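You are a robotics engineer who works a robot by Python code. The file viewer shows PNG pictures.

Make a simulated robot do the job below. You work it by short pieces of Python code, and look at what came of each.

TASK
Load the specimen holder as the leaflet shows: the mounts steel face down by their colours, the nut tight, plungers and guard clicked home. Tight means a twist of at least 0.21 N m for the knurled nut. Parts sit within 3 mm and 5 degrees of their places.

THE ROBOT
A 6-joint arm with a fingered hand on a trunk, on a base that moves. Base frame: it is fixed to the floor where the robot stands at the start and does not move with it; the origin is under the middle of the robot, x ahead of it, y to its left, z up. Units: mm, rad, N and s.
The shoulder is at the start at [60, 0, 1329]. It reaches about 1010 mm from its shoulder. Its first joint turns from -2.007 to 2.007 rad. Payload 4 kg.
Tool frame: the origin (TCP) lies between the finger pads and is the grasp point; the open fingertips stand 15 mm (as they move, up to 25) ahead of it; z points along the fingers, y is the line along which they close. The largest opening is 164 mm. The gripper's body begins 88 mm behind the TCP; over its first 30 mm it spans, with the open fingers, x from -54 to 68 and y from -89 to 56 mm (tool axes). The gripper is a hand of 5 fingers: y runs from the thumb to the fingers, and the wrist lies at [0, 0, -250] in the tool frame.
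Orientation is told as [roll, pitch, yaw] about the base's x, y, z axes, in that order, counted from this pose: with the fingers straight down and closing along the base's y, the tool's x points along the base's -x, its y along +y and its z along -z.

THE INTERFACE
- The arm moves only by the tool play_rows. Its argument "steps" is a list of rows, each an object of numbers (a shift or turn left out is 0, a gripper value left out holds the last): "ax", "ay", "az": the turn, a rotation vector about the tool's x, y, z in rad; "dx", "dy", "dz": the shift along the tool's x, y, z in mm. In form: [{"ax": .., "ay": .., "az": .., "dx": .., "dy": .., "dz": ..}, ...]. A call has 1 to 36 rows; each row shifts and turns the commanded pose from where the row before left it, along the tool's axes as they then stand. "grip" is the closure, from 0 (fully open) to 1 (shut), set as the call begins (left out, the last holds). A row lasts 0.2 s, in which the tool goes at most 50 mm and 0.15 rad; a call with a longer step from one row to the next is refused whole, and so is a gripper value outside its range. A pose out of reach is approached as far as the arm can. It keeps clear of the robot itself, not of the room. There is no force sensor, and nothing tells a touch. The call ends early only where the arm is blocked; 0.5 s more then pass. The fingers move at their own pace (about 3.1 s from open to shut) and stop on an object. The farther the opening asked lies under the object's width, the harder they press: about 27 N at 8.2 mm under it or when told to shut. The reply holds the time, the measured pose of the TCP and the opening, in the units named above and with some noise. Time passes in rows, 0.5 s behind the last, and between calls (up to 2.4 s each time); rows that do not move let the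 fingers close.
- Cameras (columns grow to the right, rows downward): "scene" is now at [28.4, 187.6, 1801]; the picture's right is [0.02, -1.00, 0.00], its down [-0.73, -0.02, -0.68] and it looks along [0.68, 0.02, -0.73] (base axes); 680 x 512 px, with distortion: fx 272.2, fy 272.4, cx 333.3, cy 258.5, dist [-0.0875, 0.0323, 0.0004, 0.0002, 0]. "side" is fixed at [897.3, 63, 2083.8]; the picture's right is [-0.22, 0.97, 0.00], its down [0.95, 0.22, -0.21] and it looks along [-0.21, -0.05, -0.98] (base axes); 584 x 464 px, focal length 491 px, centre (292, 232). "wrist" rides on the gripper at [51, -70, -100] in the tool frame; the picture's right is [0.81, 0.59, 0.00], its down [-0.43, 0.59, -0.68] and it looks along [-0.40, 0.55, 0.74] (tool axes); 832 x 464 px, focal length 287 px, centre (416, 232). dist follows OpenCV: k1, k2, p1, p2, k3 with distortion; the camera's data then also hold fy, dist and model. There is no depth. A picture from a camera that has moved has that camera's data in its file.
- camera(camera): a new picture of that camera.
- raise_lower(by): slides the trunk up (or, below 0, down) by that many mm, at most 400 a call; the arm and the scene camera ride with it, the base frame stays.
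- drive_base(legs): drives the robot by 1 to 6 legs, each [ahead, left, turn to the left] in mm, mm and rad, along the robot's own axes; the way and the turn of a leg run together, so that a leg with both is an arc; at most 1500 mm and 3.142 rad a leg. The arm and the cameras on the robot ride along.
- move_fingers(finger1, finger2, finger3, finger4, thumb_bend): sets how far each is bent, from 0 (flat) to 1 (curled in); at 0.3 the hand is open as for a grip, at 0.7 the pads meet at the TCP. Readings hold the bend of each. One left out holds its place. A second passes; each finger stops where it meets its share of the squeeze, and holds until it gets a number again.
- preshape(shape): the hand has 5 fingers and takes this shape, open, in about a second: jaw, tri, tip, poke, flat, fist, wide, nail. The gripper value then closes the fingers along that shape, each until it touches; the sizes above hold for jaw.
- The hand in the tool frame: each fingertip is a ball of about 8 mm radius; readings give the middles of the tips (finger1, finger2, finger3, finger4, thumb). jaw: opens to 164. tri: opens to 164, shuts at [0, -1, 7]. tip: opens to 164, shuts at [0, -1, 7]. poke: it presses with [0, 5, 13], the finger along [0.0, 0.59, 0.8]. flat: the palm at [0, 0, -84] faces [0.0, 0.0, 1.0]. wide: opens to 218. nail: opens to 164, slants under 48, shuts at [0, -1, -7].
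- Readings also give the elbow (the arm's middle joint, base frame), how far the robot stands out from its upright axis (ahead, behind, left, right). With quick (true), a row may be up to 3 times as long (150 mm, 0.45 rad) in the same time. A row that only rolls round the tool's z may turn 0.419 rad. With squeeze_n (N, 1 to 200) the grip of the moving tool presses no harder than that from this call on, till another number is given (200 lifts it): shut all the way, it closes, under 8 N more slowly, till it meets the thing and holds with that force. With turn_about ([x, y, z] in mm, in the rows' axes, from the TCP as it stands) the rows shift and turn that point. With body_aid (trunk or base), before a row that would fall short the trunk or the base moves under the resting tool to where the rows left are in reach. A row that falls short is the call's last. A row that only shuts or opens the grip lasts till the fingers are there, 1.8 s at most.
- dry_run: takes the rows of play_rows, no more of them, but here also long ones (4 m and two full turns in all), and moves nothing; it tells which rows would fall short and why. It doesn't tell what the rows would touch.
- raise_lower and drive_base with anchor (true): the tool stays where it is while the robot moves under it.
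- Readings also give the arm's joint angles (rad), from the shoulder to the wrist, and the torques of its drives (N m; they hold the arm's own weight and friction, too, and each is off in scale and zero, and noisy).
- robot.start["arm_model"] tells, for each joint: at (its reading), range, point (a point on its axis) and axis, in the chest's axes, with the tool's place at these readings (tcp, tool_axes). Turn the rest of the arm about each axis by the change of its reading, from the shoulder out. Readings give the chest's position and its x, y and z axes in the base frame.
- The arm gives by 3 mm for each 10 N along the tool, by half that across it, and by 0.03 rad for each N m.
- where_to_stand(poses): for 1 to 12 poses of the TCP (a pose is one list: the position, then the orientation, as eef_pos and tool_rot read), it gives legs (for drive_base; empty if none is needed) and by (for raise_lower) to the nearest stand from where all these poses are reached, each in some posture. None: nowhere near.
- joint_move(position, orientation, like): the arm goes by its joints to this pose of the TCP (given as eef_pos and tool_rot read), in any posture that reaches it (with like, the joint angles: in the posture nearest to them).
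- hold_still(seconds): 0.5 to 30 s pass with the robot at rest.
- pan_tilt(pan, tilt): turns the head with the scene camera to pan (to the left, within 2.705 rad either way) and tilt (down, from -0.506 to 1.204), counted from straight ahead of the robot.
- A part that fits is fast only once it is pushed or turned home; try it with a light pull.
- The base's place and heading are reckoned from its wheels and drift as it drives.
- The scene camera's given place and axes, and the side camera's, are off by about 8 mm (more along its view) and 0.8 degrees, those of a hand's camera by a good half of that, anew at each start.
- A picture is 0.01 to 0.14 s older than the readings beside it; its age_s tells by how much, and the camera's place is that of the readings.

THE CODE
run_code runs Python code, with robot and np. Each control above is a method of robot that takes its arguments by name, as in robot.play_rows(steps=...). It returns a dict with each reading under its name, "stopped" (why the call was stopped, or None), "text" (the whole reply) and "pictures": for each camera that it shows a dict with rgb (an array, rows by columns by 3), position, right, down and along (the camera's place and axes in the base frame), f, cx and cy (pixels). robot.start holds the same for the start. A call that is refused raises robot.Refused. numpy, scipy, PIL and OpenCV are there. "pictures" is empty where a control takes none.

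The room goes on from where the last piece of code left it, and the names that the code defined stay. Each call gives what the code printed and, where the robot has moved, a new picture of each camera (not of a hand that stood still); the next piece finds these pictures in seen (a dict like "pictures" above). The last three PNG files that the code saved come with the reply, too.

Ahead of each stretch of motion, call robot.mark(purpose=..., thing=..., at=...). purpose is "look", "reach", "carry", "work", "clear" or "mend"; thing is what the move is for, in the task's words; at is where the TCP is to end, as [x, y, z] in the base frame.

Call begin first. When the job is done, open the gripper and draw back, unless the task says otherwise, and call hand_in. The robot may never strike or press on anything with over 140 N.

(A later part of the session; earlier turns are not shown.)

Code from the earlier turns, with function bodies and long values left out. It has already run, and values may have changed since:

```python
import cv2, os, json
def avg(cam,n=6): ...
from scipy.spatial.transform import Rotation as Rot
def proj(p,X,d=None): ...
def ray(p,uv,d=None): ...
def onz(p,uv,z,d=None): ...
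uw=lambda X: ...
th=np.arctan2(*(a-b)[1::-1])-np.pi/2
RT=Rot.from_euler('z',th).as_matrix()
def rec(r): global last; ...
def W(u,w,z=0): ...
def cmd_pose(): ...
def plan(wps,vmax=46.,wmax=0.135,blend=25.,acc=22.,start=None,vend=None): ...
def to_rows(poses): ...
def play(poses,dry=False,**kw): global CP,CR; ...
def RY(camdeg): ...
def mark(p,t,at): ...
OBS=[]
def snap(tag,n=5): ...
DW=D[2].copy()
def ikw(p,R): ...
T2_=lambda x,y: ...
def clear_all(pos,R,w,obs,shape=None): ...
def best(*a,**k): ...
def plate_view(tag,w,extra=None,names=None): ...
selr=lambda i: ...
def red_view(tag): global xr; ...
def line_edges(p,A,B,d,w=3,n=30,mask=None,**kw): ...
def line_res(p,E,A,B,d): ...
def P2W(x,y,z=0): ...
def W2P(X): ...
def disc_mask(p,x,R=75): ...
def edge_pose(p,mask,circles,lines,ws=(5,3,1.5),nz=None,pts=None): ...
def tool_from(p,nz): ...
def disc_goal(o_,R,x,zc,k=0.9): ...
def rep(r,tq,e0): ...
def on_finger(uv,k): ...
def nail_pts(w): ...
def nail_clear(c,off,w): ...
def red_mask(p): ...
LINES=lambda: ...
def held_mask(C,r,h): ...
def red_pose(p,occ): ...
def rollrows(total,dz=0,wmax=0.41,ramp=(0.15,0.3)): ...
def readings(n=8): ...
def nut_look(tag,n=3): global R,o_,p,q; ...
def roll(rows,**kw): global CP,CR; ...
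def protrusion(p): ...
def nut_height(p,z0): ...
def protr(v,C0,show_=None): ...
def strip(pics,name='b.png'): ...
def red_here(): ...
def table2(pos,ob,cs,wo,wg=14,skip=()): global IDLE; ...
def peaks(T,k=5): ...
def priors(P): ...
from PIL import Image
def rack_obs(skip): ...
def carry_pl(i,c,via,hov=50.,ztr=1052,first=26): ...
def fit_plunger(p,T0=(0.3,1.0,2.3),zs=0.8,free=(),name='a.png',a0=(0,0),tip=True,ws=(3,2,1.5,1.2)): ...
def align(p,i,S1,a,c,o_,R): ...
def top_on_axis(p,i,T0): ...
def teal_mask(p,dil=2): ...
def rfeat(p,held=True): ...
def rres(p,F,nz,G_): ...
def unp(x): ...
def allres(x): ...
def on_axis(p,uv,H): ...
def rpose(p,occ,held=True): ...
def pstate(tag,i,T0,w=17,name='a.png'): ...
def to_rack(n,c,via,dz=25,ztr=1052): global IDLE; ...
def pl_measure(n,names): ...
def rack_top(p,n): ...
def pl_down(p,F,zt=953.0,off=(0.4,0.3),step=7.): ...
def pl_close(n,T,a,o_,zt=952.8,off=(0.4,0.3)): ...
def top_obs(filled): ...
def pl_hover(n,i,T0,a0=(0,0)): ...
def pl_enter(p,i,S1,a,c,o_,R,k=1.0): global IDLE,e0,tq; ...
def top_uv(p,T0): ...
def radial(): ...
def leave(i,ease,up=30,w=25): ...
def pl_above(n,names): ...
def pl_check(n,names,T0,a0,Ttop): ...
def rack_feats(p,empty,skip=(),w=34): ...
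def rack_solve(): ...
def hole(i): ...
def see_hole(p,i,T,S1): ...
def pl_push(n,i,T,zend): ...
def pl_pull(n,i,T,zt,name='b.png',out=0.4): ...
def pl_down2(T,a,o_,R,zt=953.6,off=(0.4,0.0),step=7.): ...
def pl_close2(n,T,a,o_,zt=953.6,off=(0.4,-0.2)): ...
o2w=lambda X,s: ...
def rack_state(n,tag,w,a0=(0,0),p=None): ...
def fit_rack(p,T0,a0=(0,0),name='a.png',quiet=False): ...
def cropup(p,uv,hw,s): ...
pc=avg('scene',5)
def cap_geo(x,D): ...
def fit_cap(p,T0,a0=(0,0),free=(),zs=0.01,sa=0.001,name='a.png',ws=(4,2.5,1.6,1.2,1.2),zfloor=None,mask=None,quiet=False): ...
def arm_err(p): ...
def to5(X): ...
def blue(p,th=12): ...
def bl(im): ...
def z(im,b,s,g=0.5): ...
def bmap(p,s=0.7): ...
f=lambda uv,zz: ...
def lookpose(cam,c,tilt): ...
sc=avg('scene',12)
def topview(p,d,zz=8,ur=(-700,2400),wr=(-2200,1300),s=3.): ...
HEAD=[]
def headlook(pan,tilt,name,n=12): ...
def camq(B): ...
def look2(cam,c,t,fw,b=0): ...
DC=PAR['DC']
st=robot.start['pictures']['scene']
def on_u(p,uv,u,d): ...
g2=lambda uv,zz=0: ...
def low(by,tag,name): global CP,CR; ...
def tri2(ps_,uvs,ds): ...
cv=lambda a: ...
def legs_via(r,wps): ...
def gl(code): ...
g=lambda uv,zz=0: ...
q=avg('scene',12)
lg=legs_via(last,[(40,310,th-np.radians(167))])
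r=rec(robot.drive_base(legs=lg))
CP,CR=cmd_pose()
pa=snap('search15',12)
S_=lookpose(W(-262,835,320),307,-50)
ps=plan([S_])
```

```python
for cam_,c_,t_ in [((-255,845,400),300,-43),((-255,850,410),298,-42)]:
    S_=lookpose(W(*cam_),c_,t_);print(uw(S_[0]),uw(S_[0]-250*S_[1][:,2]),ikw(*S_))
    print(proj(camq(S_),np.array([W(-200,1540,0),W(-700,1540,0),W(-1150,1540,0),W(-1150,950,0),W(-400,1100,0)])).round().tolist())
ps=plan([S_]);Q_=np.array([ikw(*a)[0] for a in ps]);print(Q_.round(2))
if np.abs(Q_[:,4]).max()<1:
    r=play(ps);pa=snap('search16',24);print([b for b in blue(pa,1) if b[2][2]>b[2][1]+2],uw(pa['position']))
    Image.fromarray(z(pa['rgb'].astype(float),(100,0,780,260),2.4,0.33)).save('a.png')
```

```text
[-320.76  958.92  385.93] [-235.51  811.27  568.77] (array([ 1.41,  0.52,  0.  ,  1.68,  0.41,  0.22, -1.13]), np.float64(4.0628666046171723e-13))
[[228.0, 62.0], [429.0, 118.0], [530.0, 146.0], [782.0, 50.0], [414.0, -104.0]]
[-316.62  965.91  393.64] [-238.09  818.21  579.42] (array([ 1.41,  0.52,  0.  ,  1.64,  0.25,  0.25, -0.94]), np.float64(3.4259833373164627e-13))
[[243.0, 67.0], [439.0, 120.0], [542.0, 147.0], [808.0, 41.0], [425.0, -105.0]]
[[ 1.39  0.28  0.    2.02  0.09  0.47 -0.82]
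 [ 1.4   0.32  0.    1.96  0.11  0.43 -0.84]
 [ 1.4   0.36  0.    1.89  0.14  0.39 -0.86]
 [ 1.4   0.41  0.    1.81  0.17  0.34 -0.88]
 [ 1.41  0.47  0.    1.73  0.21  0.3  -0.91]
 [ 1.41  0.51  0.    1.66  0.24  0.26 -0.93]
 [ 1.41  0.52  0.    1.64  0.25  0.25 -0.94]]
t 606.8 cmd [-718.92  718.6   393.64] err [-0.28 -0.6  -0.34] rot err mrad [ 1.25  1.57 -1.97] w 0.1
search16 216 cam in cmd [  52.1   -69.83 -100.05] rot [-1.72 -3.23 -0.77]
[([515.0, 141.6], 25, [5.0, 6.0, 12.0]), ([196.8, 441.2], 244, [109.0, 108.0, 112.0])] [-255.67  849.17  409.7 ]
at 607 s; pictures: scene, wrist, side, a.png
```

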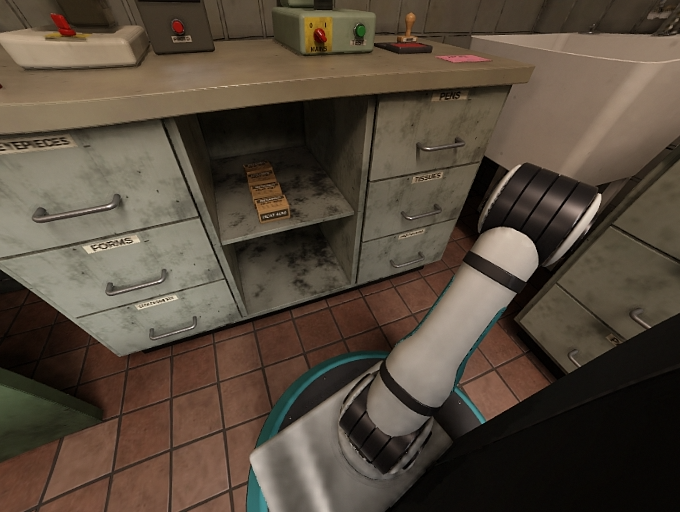

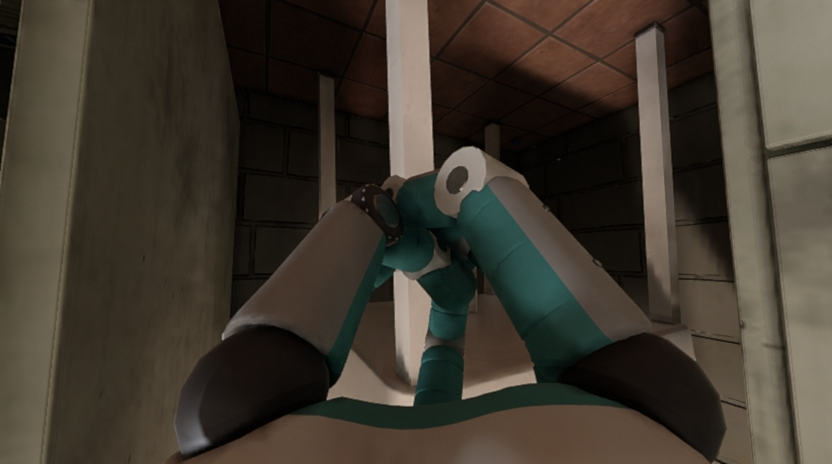

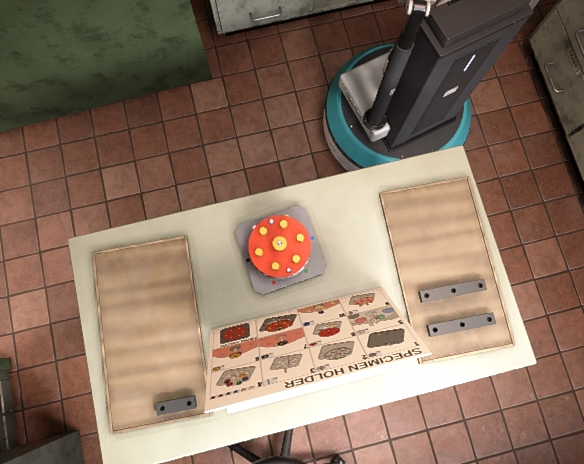

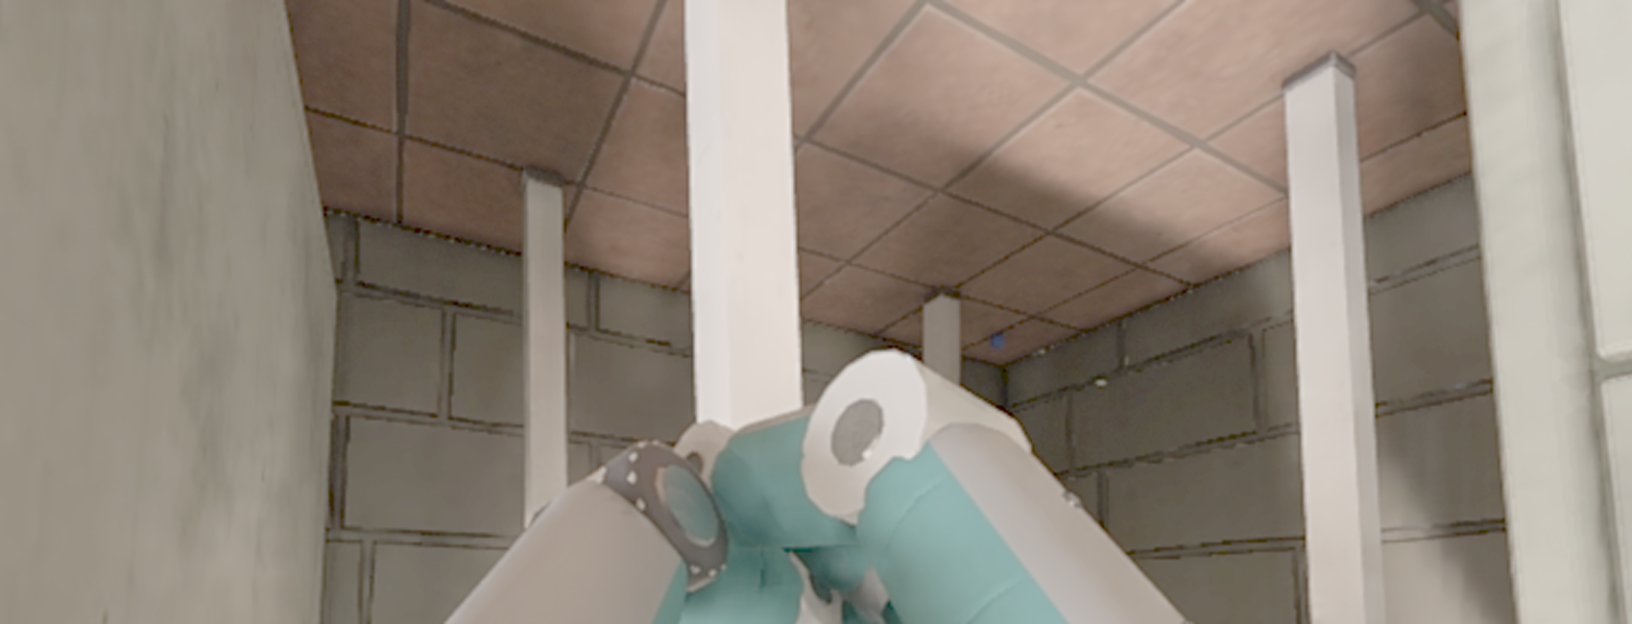

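```python
pa=OBS[216]
Image.fromarray(z(pa['rgb'].astype(float),(485,115,545,165),22,0.33)).save('a.png')
g=lambda uv,zz=0:uw(onz(pa,np.array(uv)/2.4+[100,0],zz,DW)).round()
print('cap',uw(onz(pa,np.array([515.5,142.1]),8.5,DW)))
print('corner',g((1004,365)),'far wall',g((330,211)),g((680,290)),g((880,337)),'rear wall',g((1190,286)),g((1465,175)))
print('legs (near corner)',g((546,169)),g((945,288)),g((1334,54)))
pb=OBS[215];g2=lambda uv,zz=0:uw(onz(pb,np.array(uv)/2,zz,DW)).round()
print('near leg',g2((774,289)),g2((759,306)),g2((801,304)))
print('left plinth corner',g2((568,186)),'rear plinth corner',g2((1104,268)))
for zz in (80,90,100): print(zz,'left carcass corner',g2((598,247),zz),'rear carcass corner',g2((1058,356),zz))
print(uw(np.r_[last['robot x, y, heading'][:2],0]),last['chest position'],last['trunk travel left (down, up)'])
```

```text
cap [-1024.62  1555.72     8.5 ]
corner [-1127.  1637.     0.] far wall [-182. 1647.   -0.] [-560. 1641.    0.] [-876. 1641.    0.] rear wall [-1121.  1333.     0.] [-1127.  1083.     0.]
legs (near corner) [-363. 1477.    0.] [-853. 1480.   -0.] [-850. 1072.    0.]
near leg [-348. 1077.    0.] [-346. 1106.    0.] [-381. 1082.    0.]
left plinth corner [-160. 1059.    0.] rear plinth corner [-600.  898.    0.]
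80 left carcass corner [-191. 1027.   80.] rear carcass corner [-573.  946.   80.]
90 left carcass corner [-191. 1017.   90.] rear carcass corner [-561.  938.   90.]
100 left carcass corner [-190. 1007.  100.] rear carcass corner [-549.  930.  100.]
[ 37.15 306.38   0.  ] [-106.2, 292.1, 487.0] [-15.0, 975.0]
at 607 s; pictures: a.png
```

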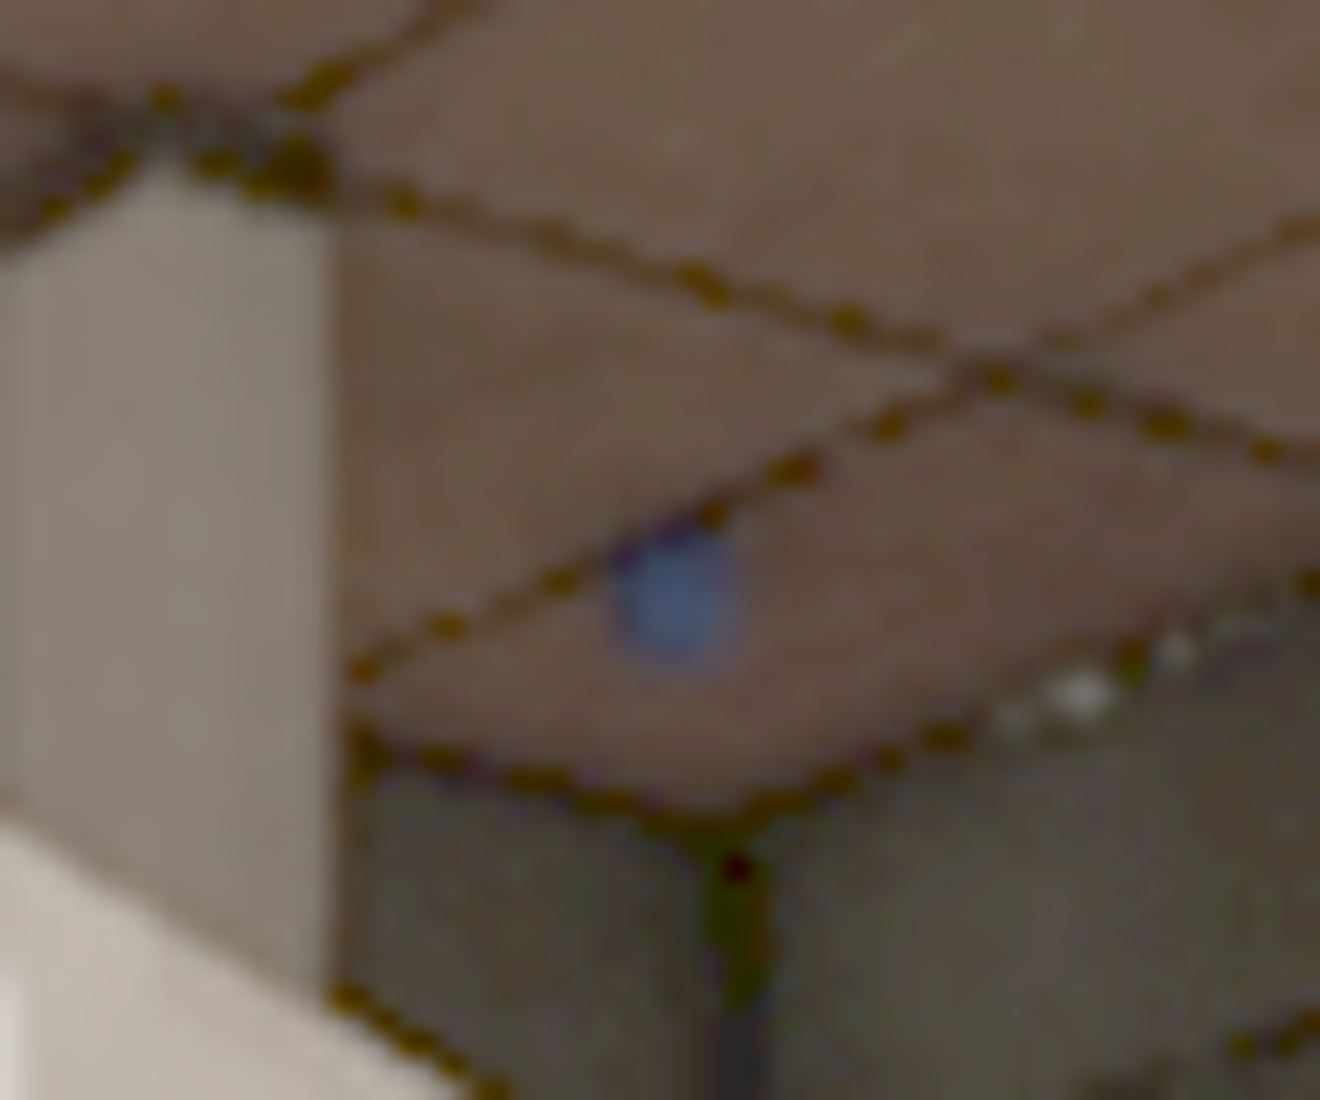

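```python
tiles=[];X=W(1130,1080,800)
cands=[('h2',HEAD[2],DC),('h3',HEAD[3],DC),('sc',sc,DC),('st',st,DC),('pc',pc,DC),('s9',OBS[209],DW)]
for nm,o,d_ in cands:
    uv=proj(o,X,d_)[0];rad=o['f']*230/((X-o['position'])@np.array(o['along']))*1.2;print(nm,uv,rad,uw(np.array(o['position'])))
    M=np.array([[270/rad,0,270-uv[0]*270/rad],[0,270/rad,270-uv[1]*270/rad]])
    tiles.append(cv2.warpAffine((255*(o['rgb']/255.)**0.6).astype(np.uint8),M,(540,540),flags=cv2.INTER_CUBIC))
Image.fromarray(np.vstack([np.hstack(tiles[i:i+3]) for i in (0,3)])).save('a.png')
def ortho(p,d,zz,ur,wr,s,g=0.6):
    us=np.arange(ur[1],ur[0],-s);ws=np.arange(wr[1],wr[0],-s);U_,W_=np.meshgrid(us,ws,indexing='ij')
    X=np.c_[U_.ravel(),W_.ravel(),np.full(U_.size,zz)]@RT.T
    m=proj(p,X,d).reshape(U_.shape+(2,)).astype(np.float32)-0.5
    return cv2.remap((255*(p['rgb']/255.)**g).astype(np.uint8),m[...,0],m[...,1],cv2.INTER_CUBIC)
Image.fromarray(np.hstack([ortho(o,d_,808,(850,1450),(950,1250),0.75) for nm,o,d_ in cands[:4]])).save('b.png')
```

```text
h2 [598.64 258.95] 57.086730091106894 [  58.08  -46.01 1903.4 ]
h3 [ 97.73 244.46] 53.17562250319923 [ -35.13   81.8  1907.4 ]
sc [103.38 241.05] 55.38940139924474 [ 166.38 -117.68 1730.9 ]
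st [ 23.51 330.31] 69.1885138429213 [ 110.11  154.52 1801.  ]
pc [103.27 240.89] 55.44423720305491 [ 166.61 -116.12 1730.7 ]
s9 [878.   201.33] 136.922447933176 [1042.49   98.45 1260.5 ]
at 607 s; pictures: a.png, b.png
```

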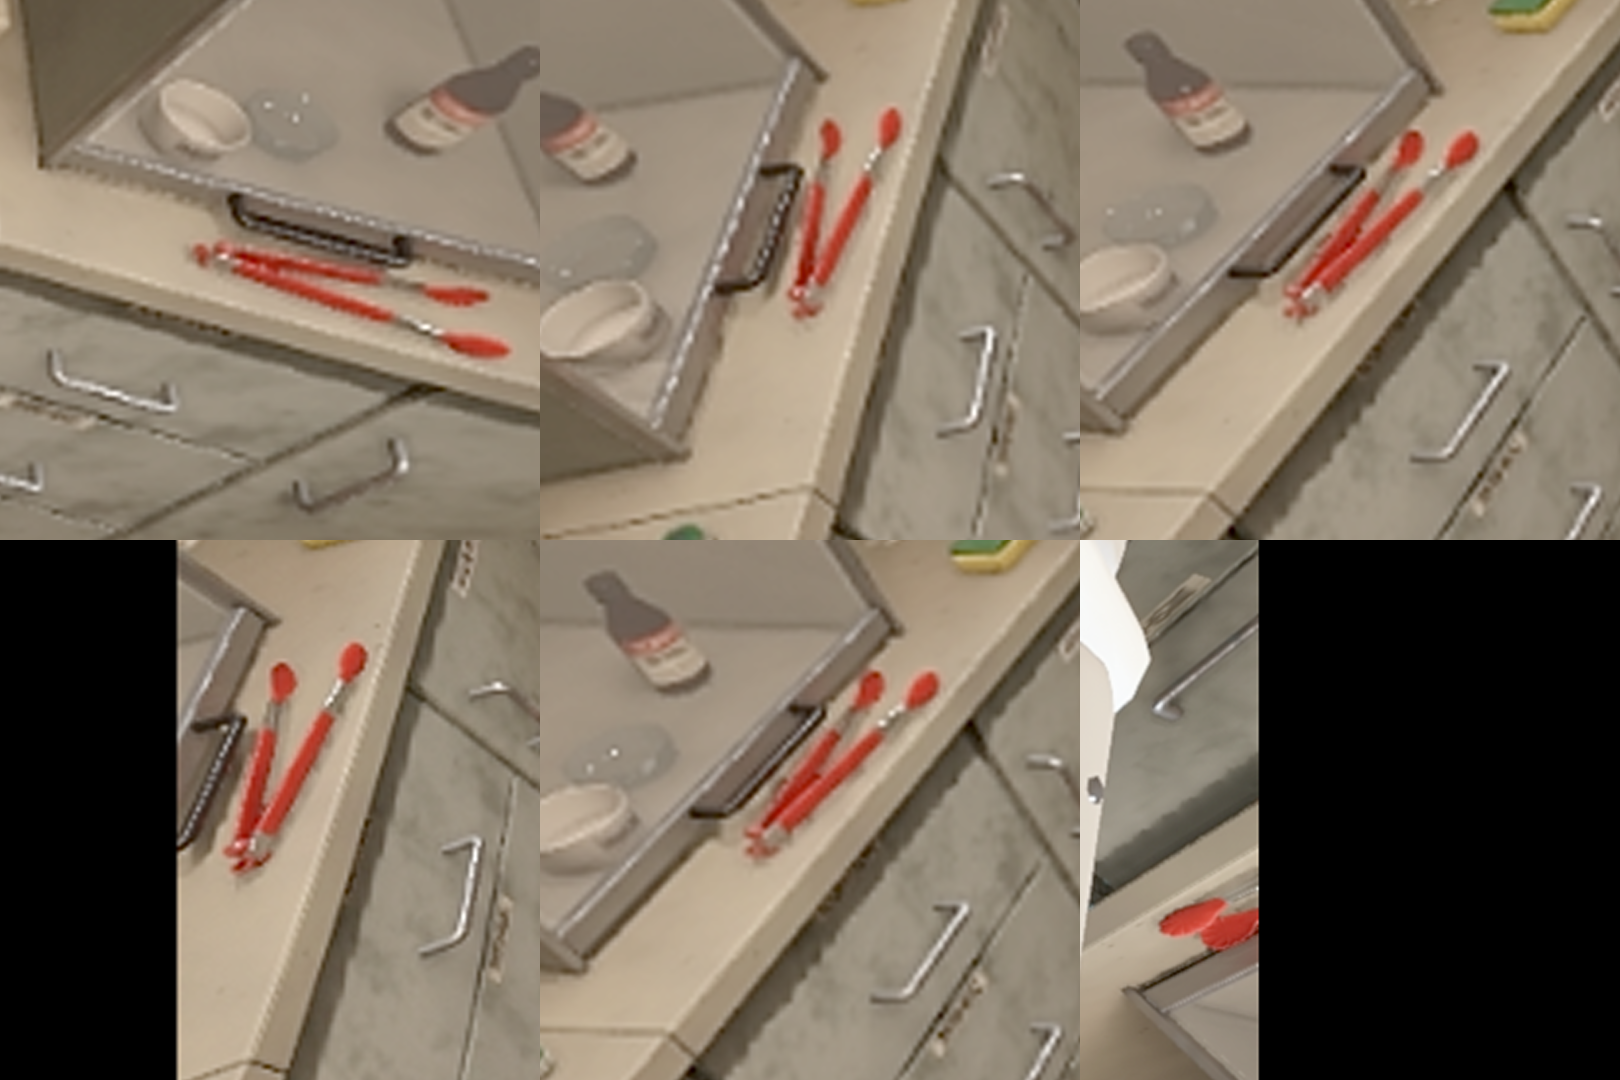

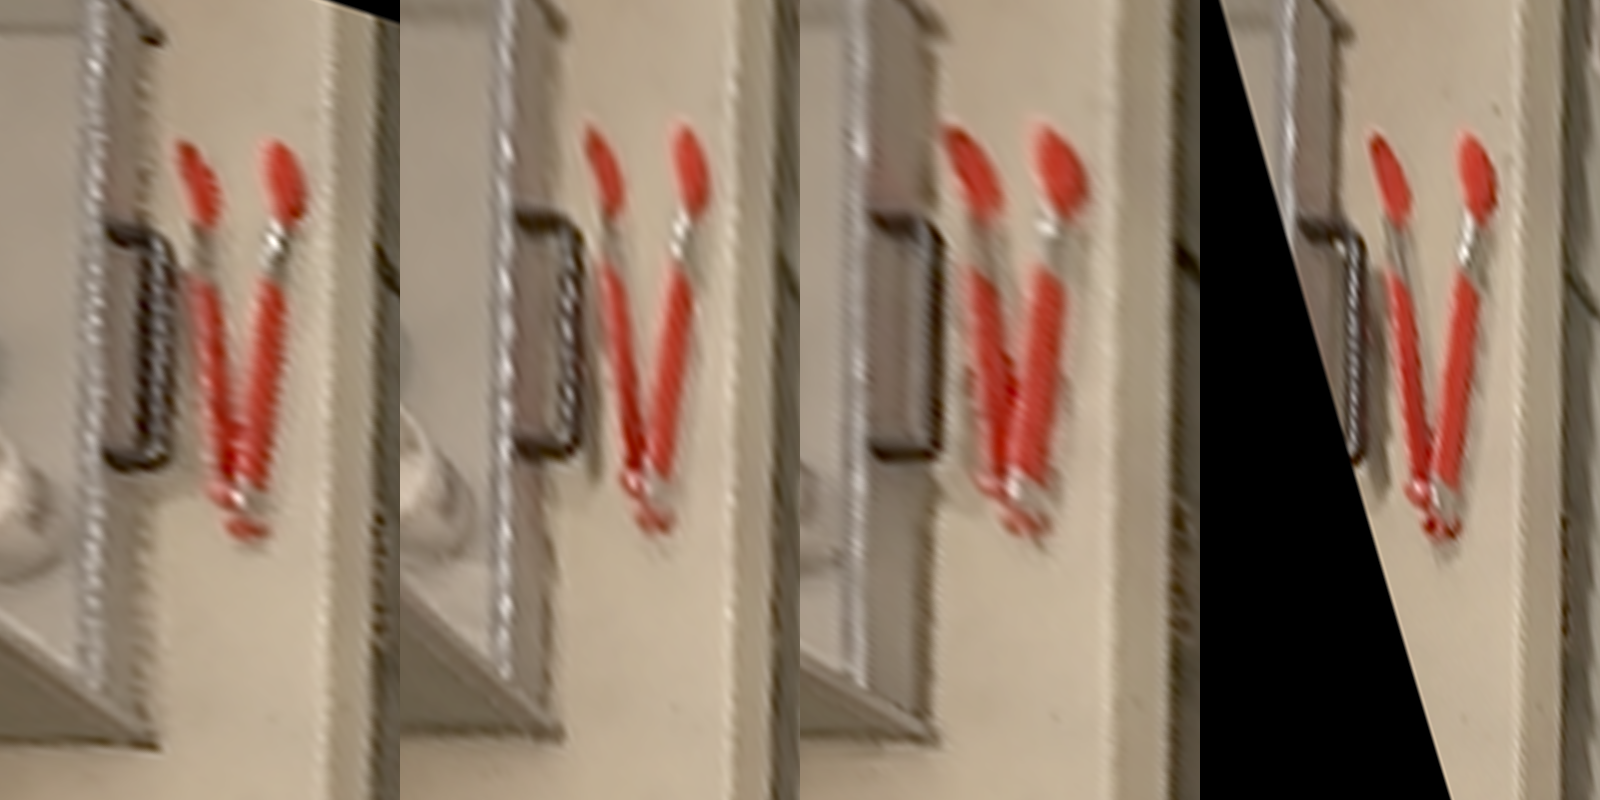

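```python
Image.fromarray(z(HEAD[6]['rgb'].astype(float),(490,0,680,200),7,0.5)).save('a.png')
Image.fromarray(z(HEAD[1]['rgb'].astype(float),(120,0,390,215),5.5,0.55)).save('b.png')
Image.fromarray(z(HEAD[5]['rgb'].astype(float),(380,0,560,150),8,0.55)).save('c.png')
```

```text
at 607 s; pictures: a.png, b.png, c.png
```

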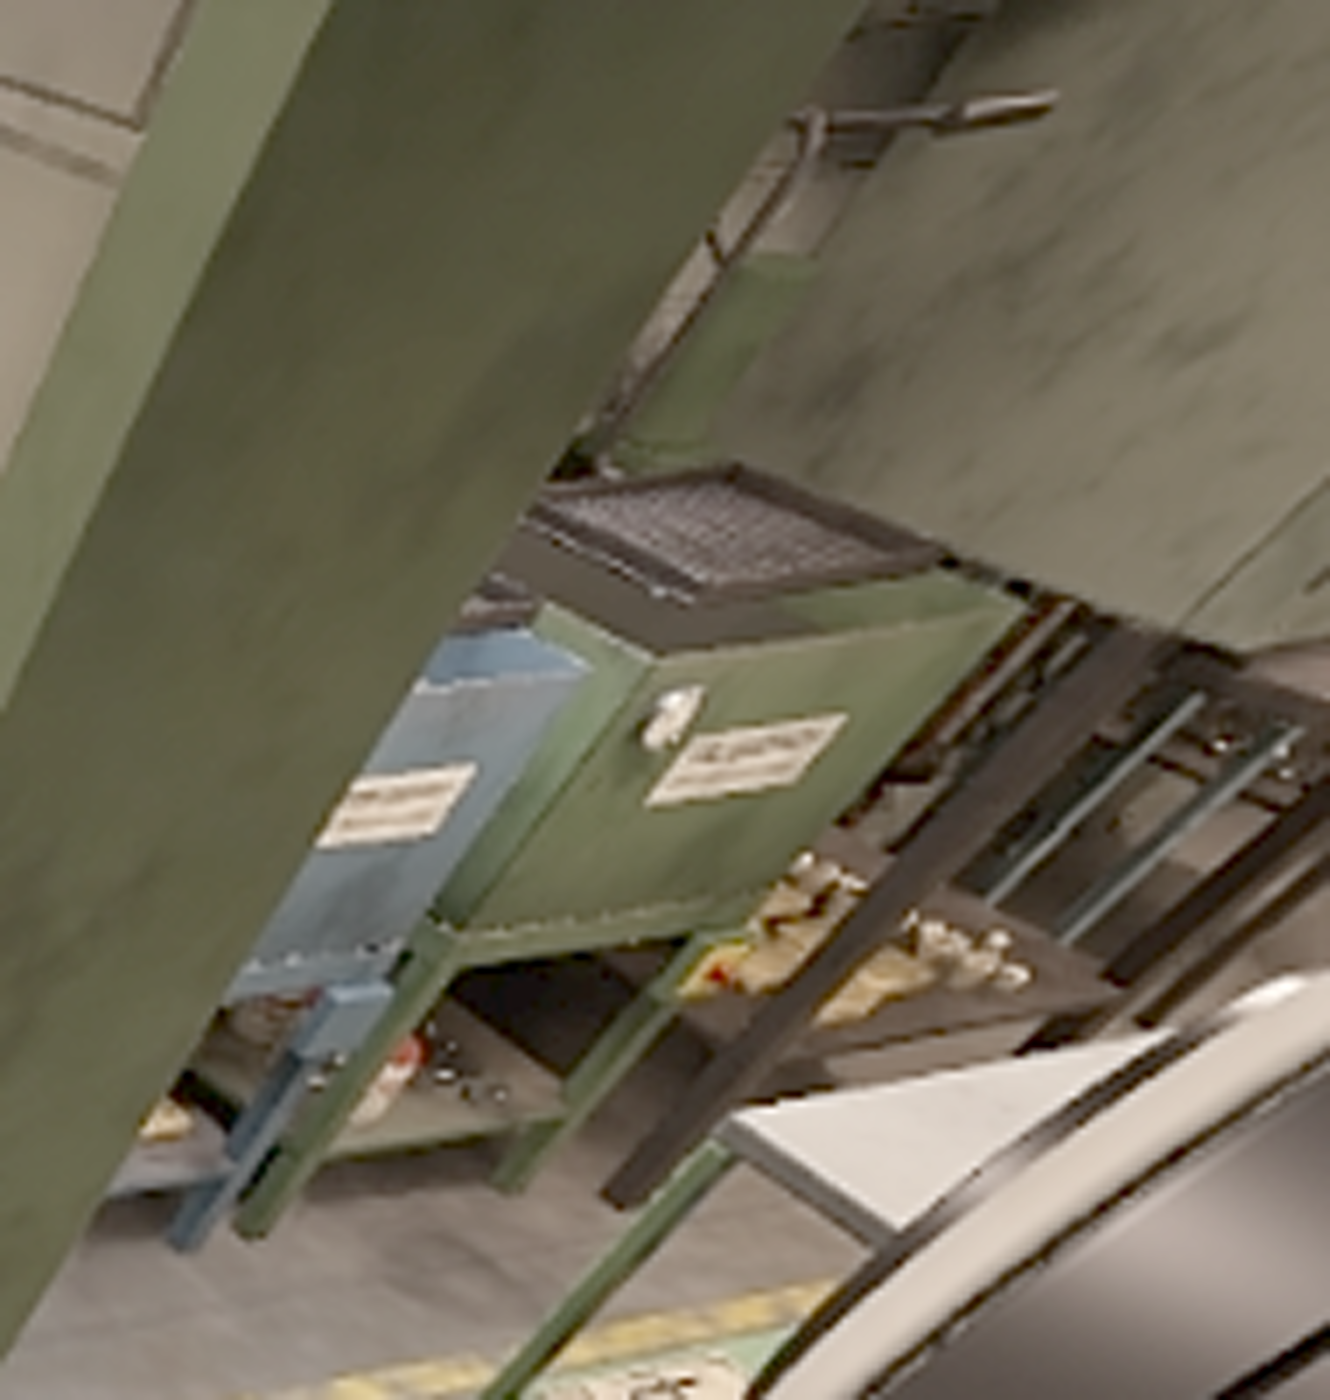

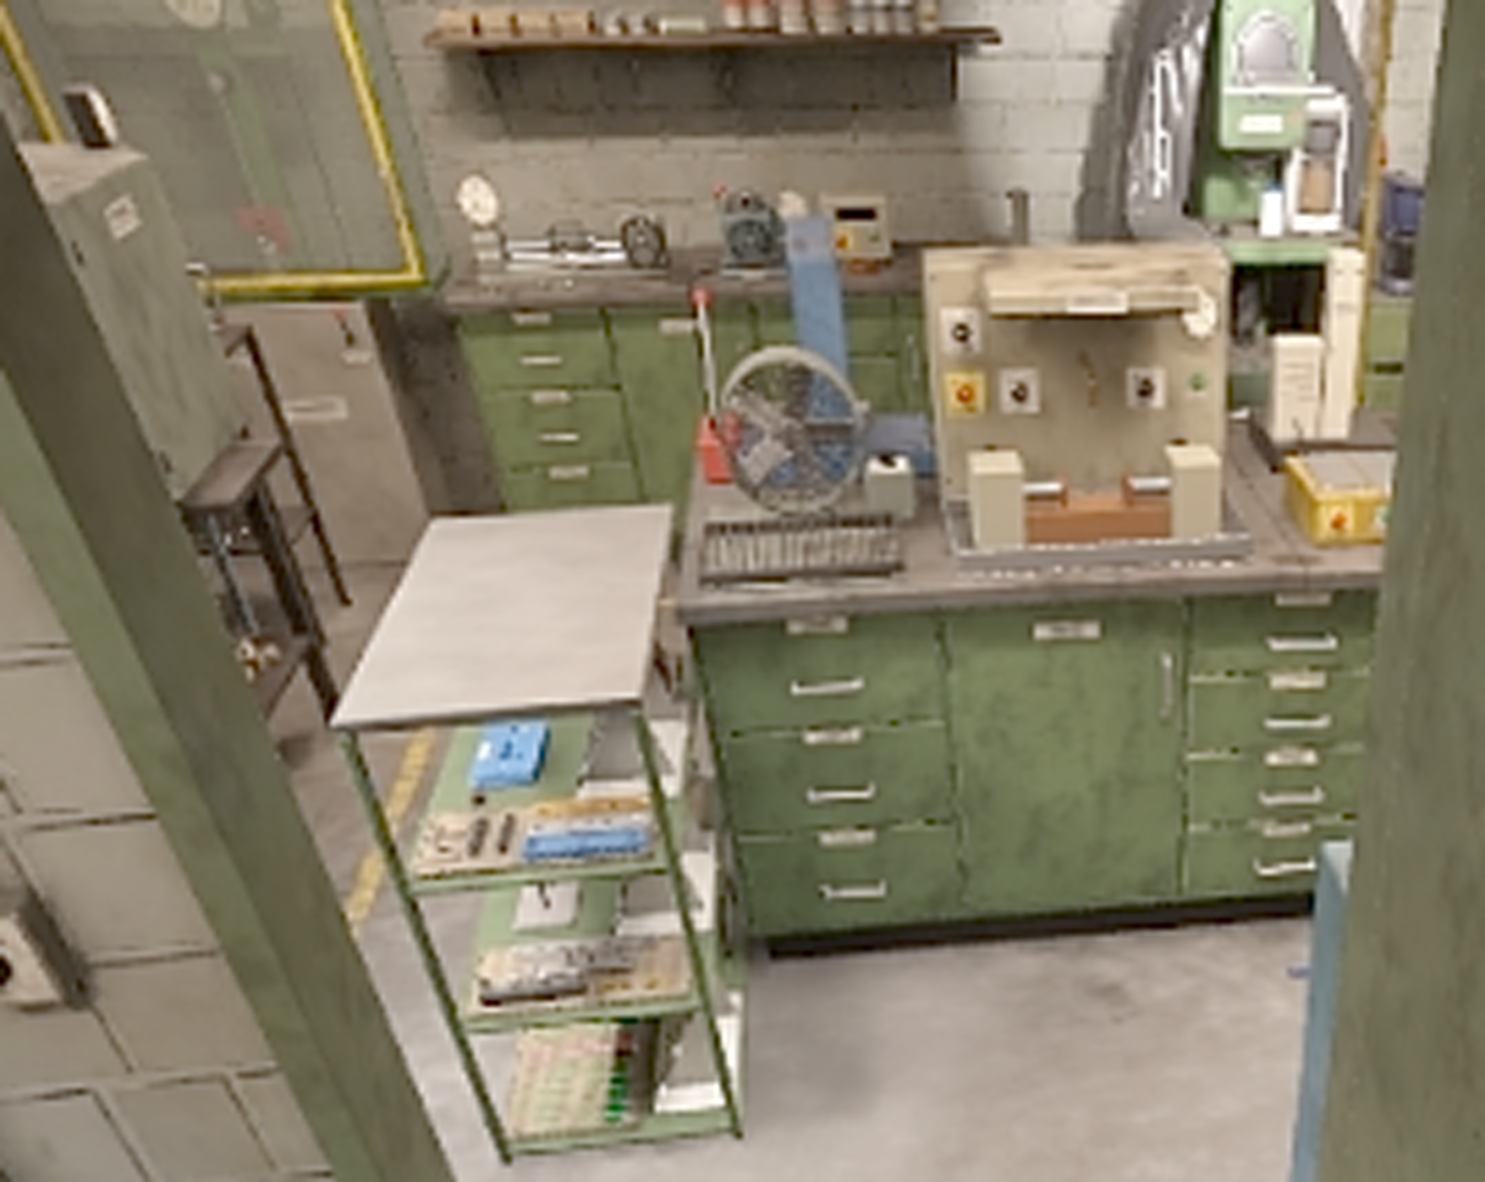

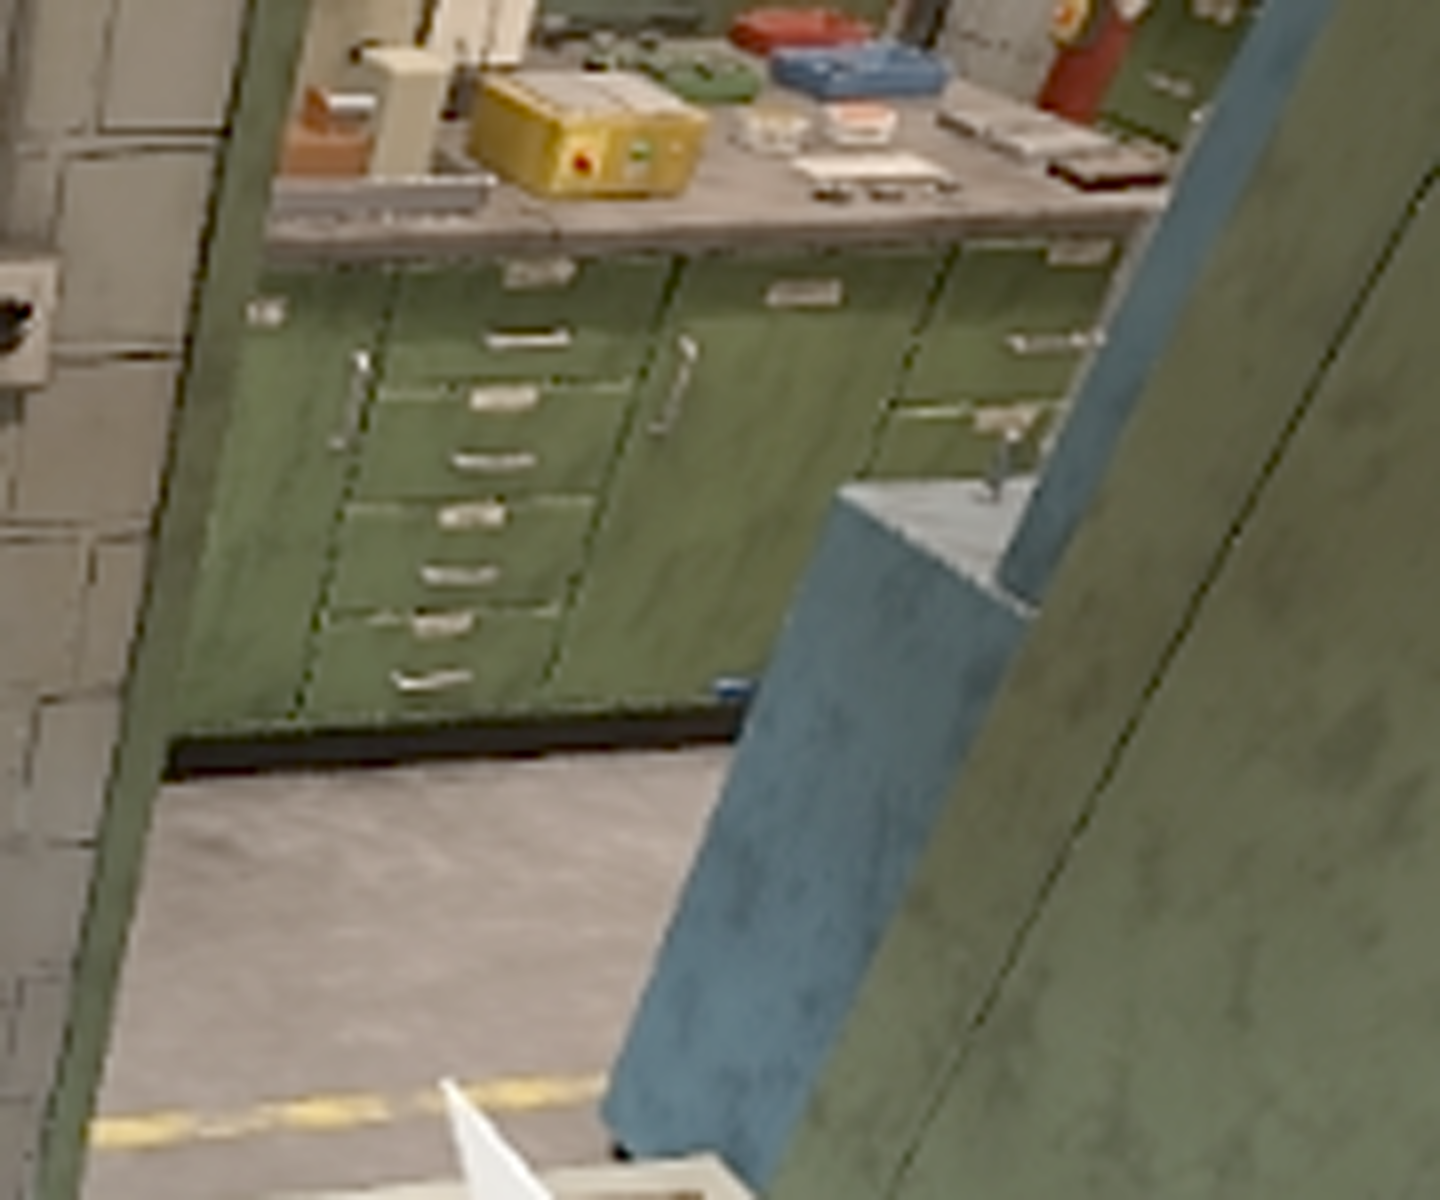

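```python
hd=last['robot x, y, heading'][2];ch=np.array(last['chest position']);fw=np.array([np.cos(hd),np.sin(hd),0]);lf=np.array([-fw[1],fw[0],0]);up=np.array([0,0,1.])
SH=ch+59*fw
def Rline(fw,pitch,roll=0):
    "tool z along fw, pitched down by pitch (deg); x up at roll 0"
    p_=np.radians(pitch);zt=fw*np.cos(p_)-up*np.sin(p_);xt=fw*np.sin(p_)+up*np.cos(p_)
    return np.c_[xt,np.cross(zt,xt),zt]@Rot.from_euler('z',roll,degrees=True).as_matrix()
def drytext(poses):
    return robot.dry_run(steps=to_rows(poses))['text'].split('fingertips')[0].strip()
def dirb(b): return np.array([np.cos(hd+np.radians(b)),np.sin(hd+np.radians(b)),0])
pre=[(SH+dirb(-45)*640+[0,0,-100],Rline(dirb(-45),60,-50)),(SH+fw*700+[0,0,-150],Rline(fw,55))]
for L_,p_,tp in [(740,22,28),(750,22,28),(755,22,28),(759,22,28),(762,22,28),(755,20,28),(755,24,28),(755,26,30),(755,21,40)]:
    R_=Rline(fw,tp);wr=SH+L_*(fw*np.cos(np.radians(p_))-up*np.sin(np.radians(p_)))
    print(L_,p_,tp,'|',drytext(pre+[(wr+250*R_[:,2],R_)])[:170])
```

```text
740 22 28 | every row is in reach
750 22 28 | every row is in reach
755 22 28 | every row is in reach
759 22 28 | every row is in reach
762 22 28 | every row is in reach
755 20 28 | every row is in reach
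755 24 28 | every row is in reach
755 26 30 | every row is in reach
755 21 40 | every row is in reach
at 607 s; pictures: scene, wrist, side
```

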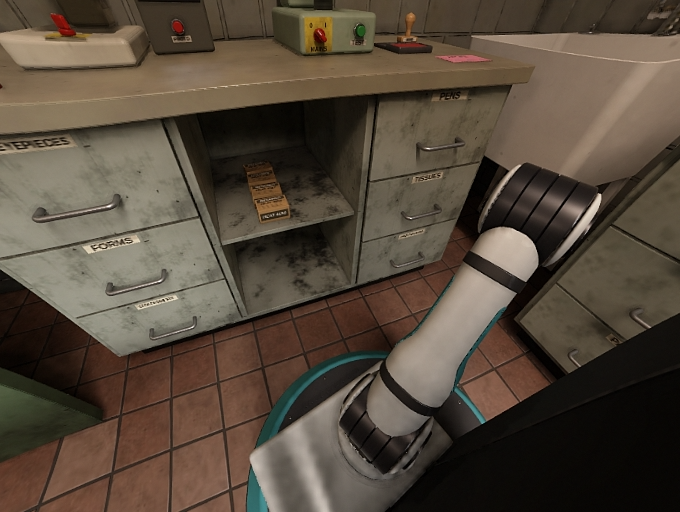

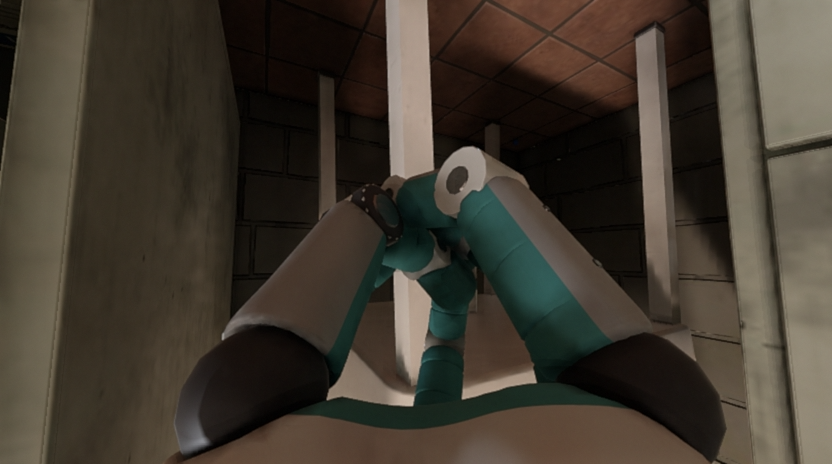

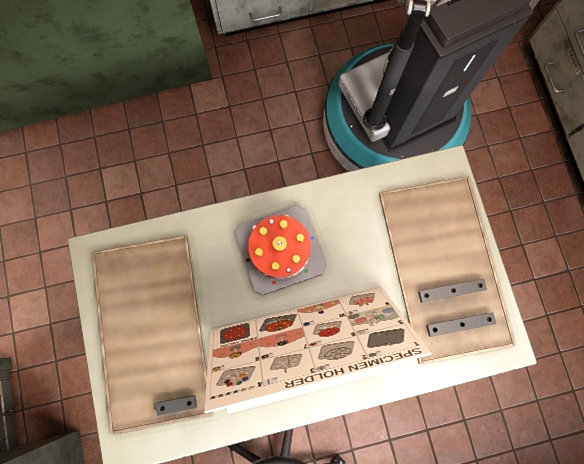

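```python
mark('mend','tongs, to fetch the guard',W(1430,740,1160))
ps=plan([(W(-215,735,400),RY(285))]);play(ps,dry=True)
r=play(ps)
r=rec(robot.raise_lower(by=400));r=rec(robot.raise_lower(by=360))
r=rec(robot.pan_tilt(pan=-0.3,tilt=0.95))
h_=last['robot x, y, heading'][2];hT=h_-np.radians((np.degrees(h_-th)-90)%360)
lg=legs_via(last,[(130,520,hT),(330,595,hT),(950,595,hT)]);print(np.round(lg,2))
r=rec(robot.drive_base(legs=lg));CP,CR=cmd_pose();print(uw(np.r_[r['robot x, y, heading'][:2],0]),np.degrees(r['robot x, y, heading'][2]-th),uw(CP))
q=avg('scene',16);HEAD.append(q);print(uw(q['position']))
Image.fromarray(z(q['rgb'].astype(float),(230,120,530,380),5,0.7)).save('a.png')
```

```text
8 every row is in reach

t 608.9 cmd [-523.92  558.53  400.  ] err [1.22 0.07 0.2 ] rot err mrad [-1.19 -0.77  1.8 ] w 0.1
[[  68.71 -258.76   -1.8 ]
 [  75.   -200.      0.  ]
 [  -0.   -620.      0.  ]]
[939.01 579.08   0.  ] 88.70176150322987 [1417.91  714.53 1160.52]
[ 780.25  597.17 1706.8 ]
at 631 s; pictures: scene, wrist, side, a.png
```

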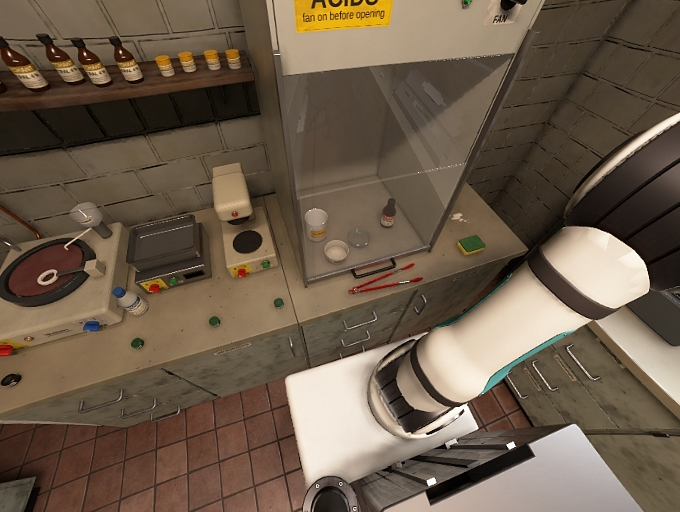

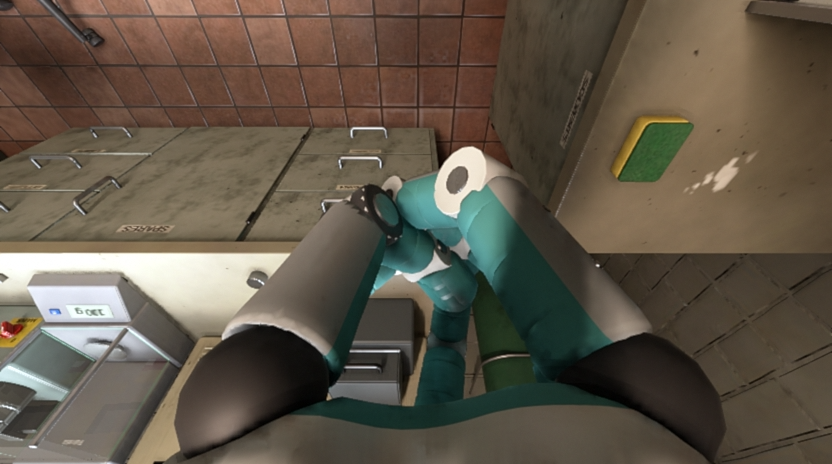

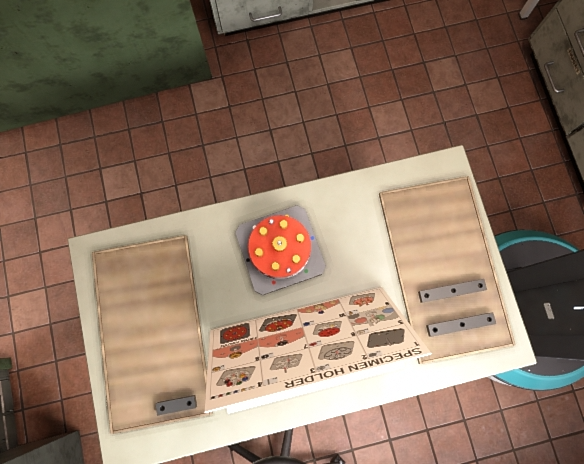

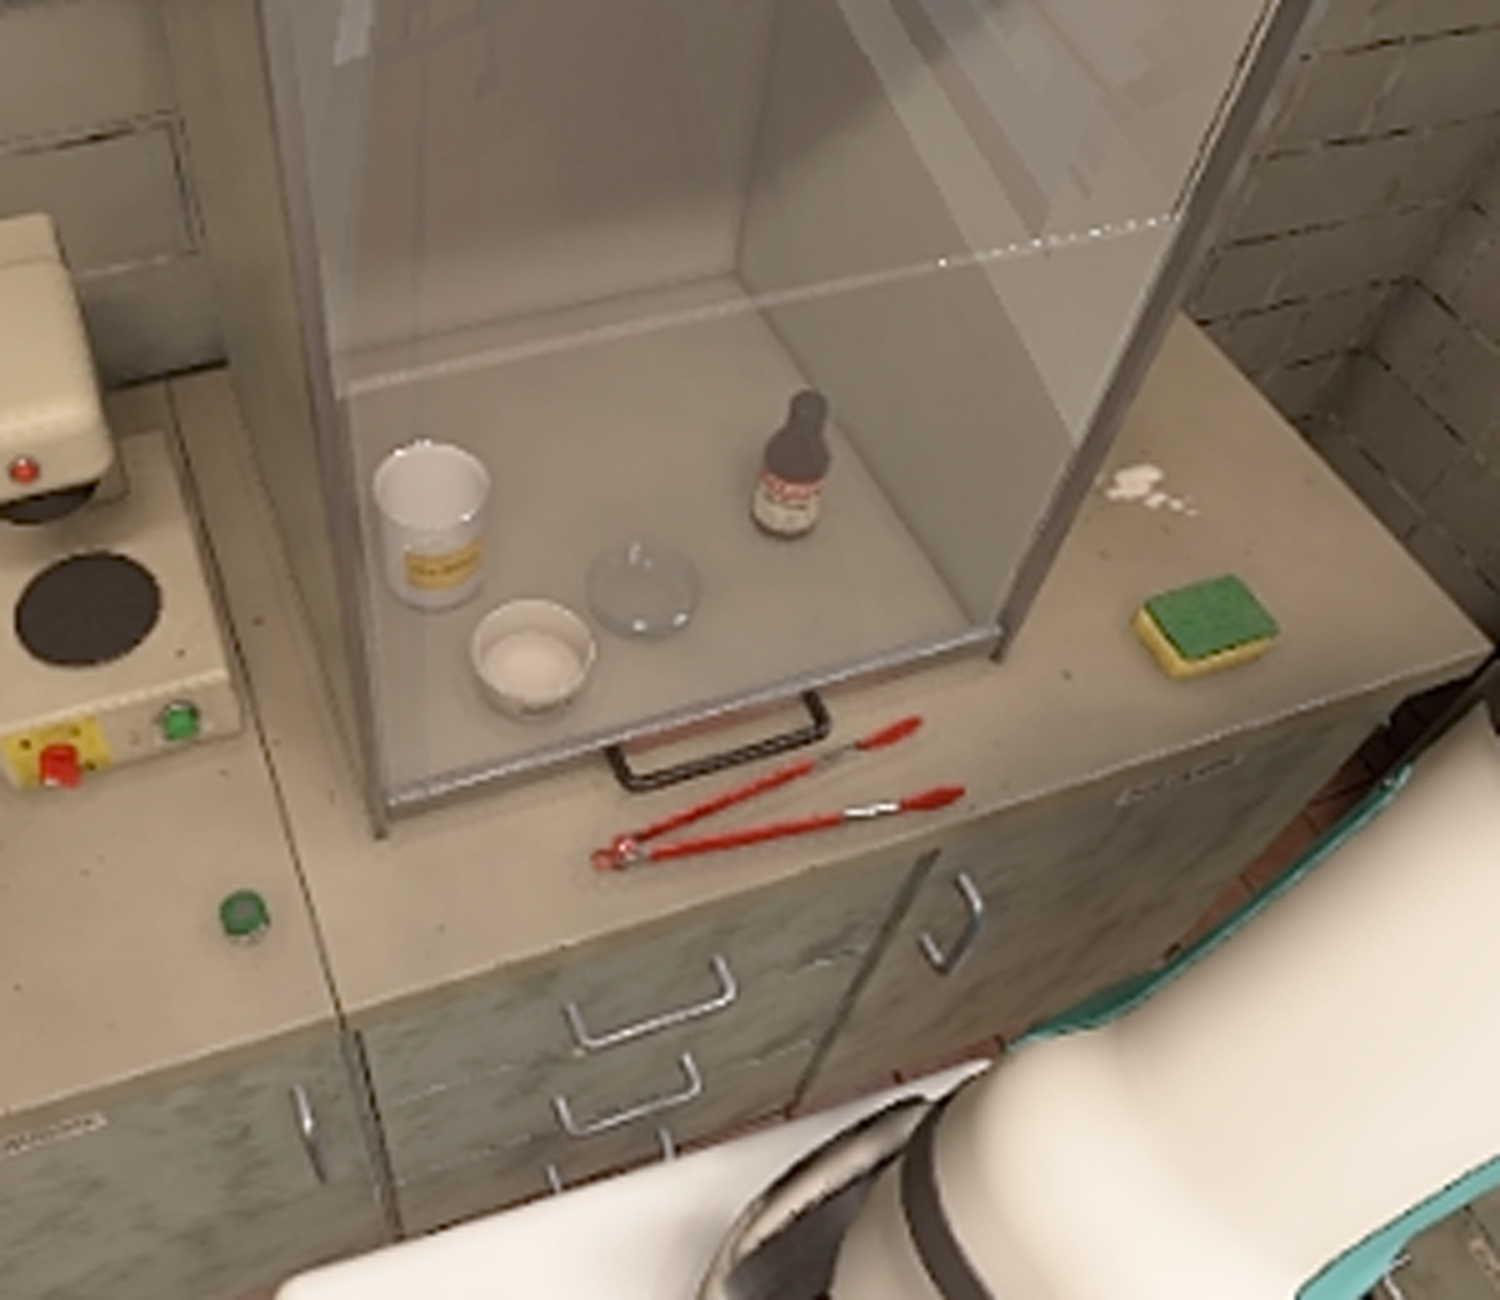

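```python
STAND=6;pa=snap('tongs_arrive',8);hq=HEAD[-1]
Image.fromarray(z(pa['rgb'].astype(float),(480,0,832,270),4,0.6)).save('a.png')
Image.fromarray(z(hq['rgb'].astype(float),(335,245,435,305),15,0.7)).save('b.png')
hv=lambda a:np.array(a)/5+[230,120]
print('counter corner',uw(tri2([hq,pa],[hv((1493,645)),(557,215)],[DC,DW])))
print('spill',uw(tri2([hq,pa],[hv((1135,480)),(725,174)],[DC,DW])))
print('hood post',uw(tri2([hq,pa],[hv((997,660)),(747,8)],[DC,DW])))
for zz in (800,):
    g=lambda uv,zz=zz:uw(onz(hq,hv(uv),zz,DC)).round()
    print('edge',g((340,1015)),g((1493,645)),'hood posts',g((380,838)),g((997,660)))
    print('ring',g((593,862),812),'hinge',g((628,852),812),'tips',g((922,718),815),g((963,793),815),'handle',g((635,785),820),g((828,730),820))
print(ray(hq,np.array([283.,75.]),DC),[on_u(hq,(283,75),880,DC)])
```

```text
tongs_arrive 217 cam in cmd [  50.62  -69.53 -101.38] rot [-0.94 -1.14 -0.9 ]
counter corner [1548.77  884.2  1023.36]
spill [1591.88 1239.57  839.14]
hood post [1368.65 1102.76  834.15]
edge [790. 989. 800.] [1832.  999.  800.] hood posts [ 853. 1118.  800.] [1392. 1122.  800.]
ring [ 997. 1043.  812.] hinge [1025. 1042.  812.] tips [1293. 1081.  815.] [1290. 1008.  815.] handle [1049. 1091.  820.] [1212. 1091.  820.]
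(array([ 421.55,  891.4 , 1702.81]), array([-0.29,  0.9 , -0.33])) [array([ 880., 1229., 1482.])]
at 631 s; pictures: a.png, b.png
```

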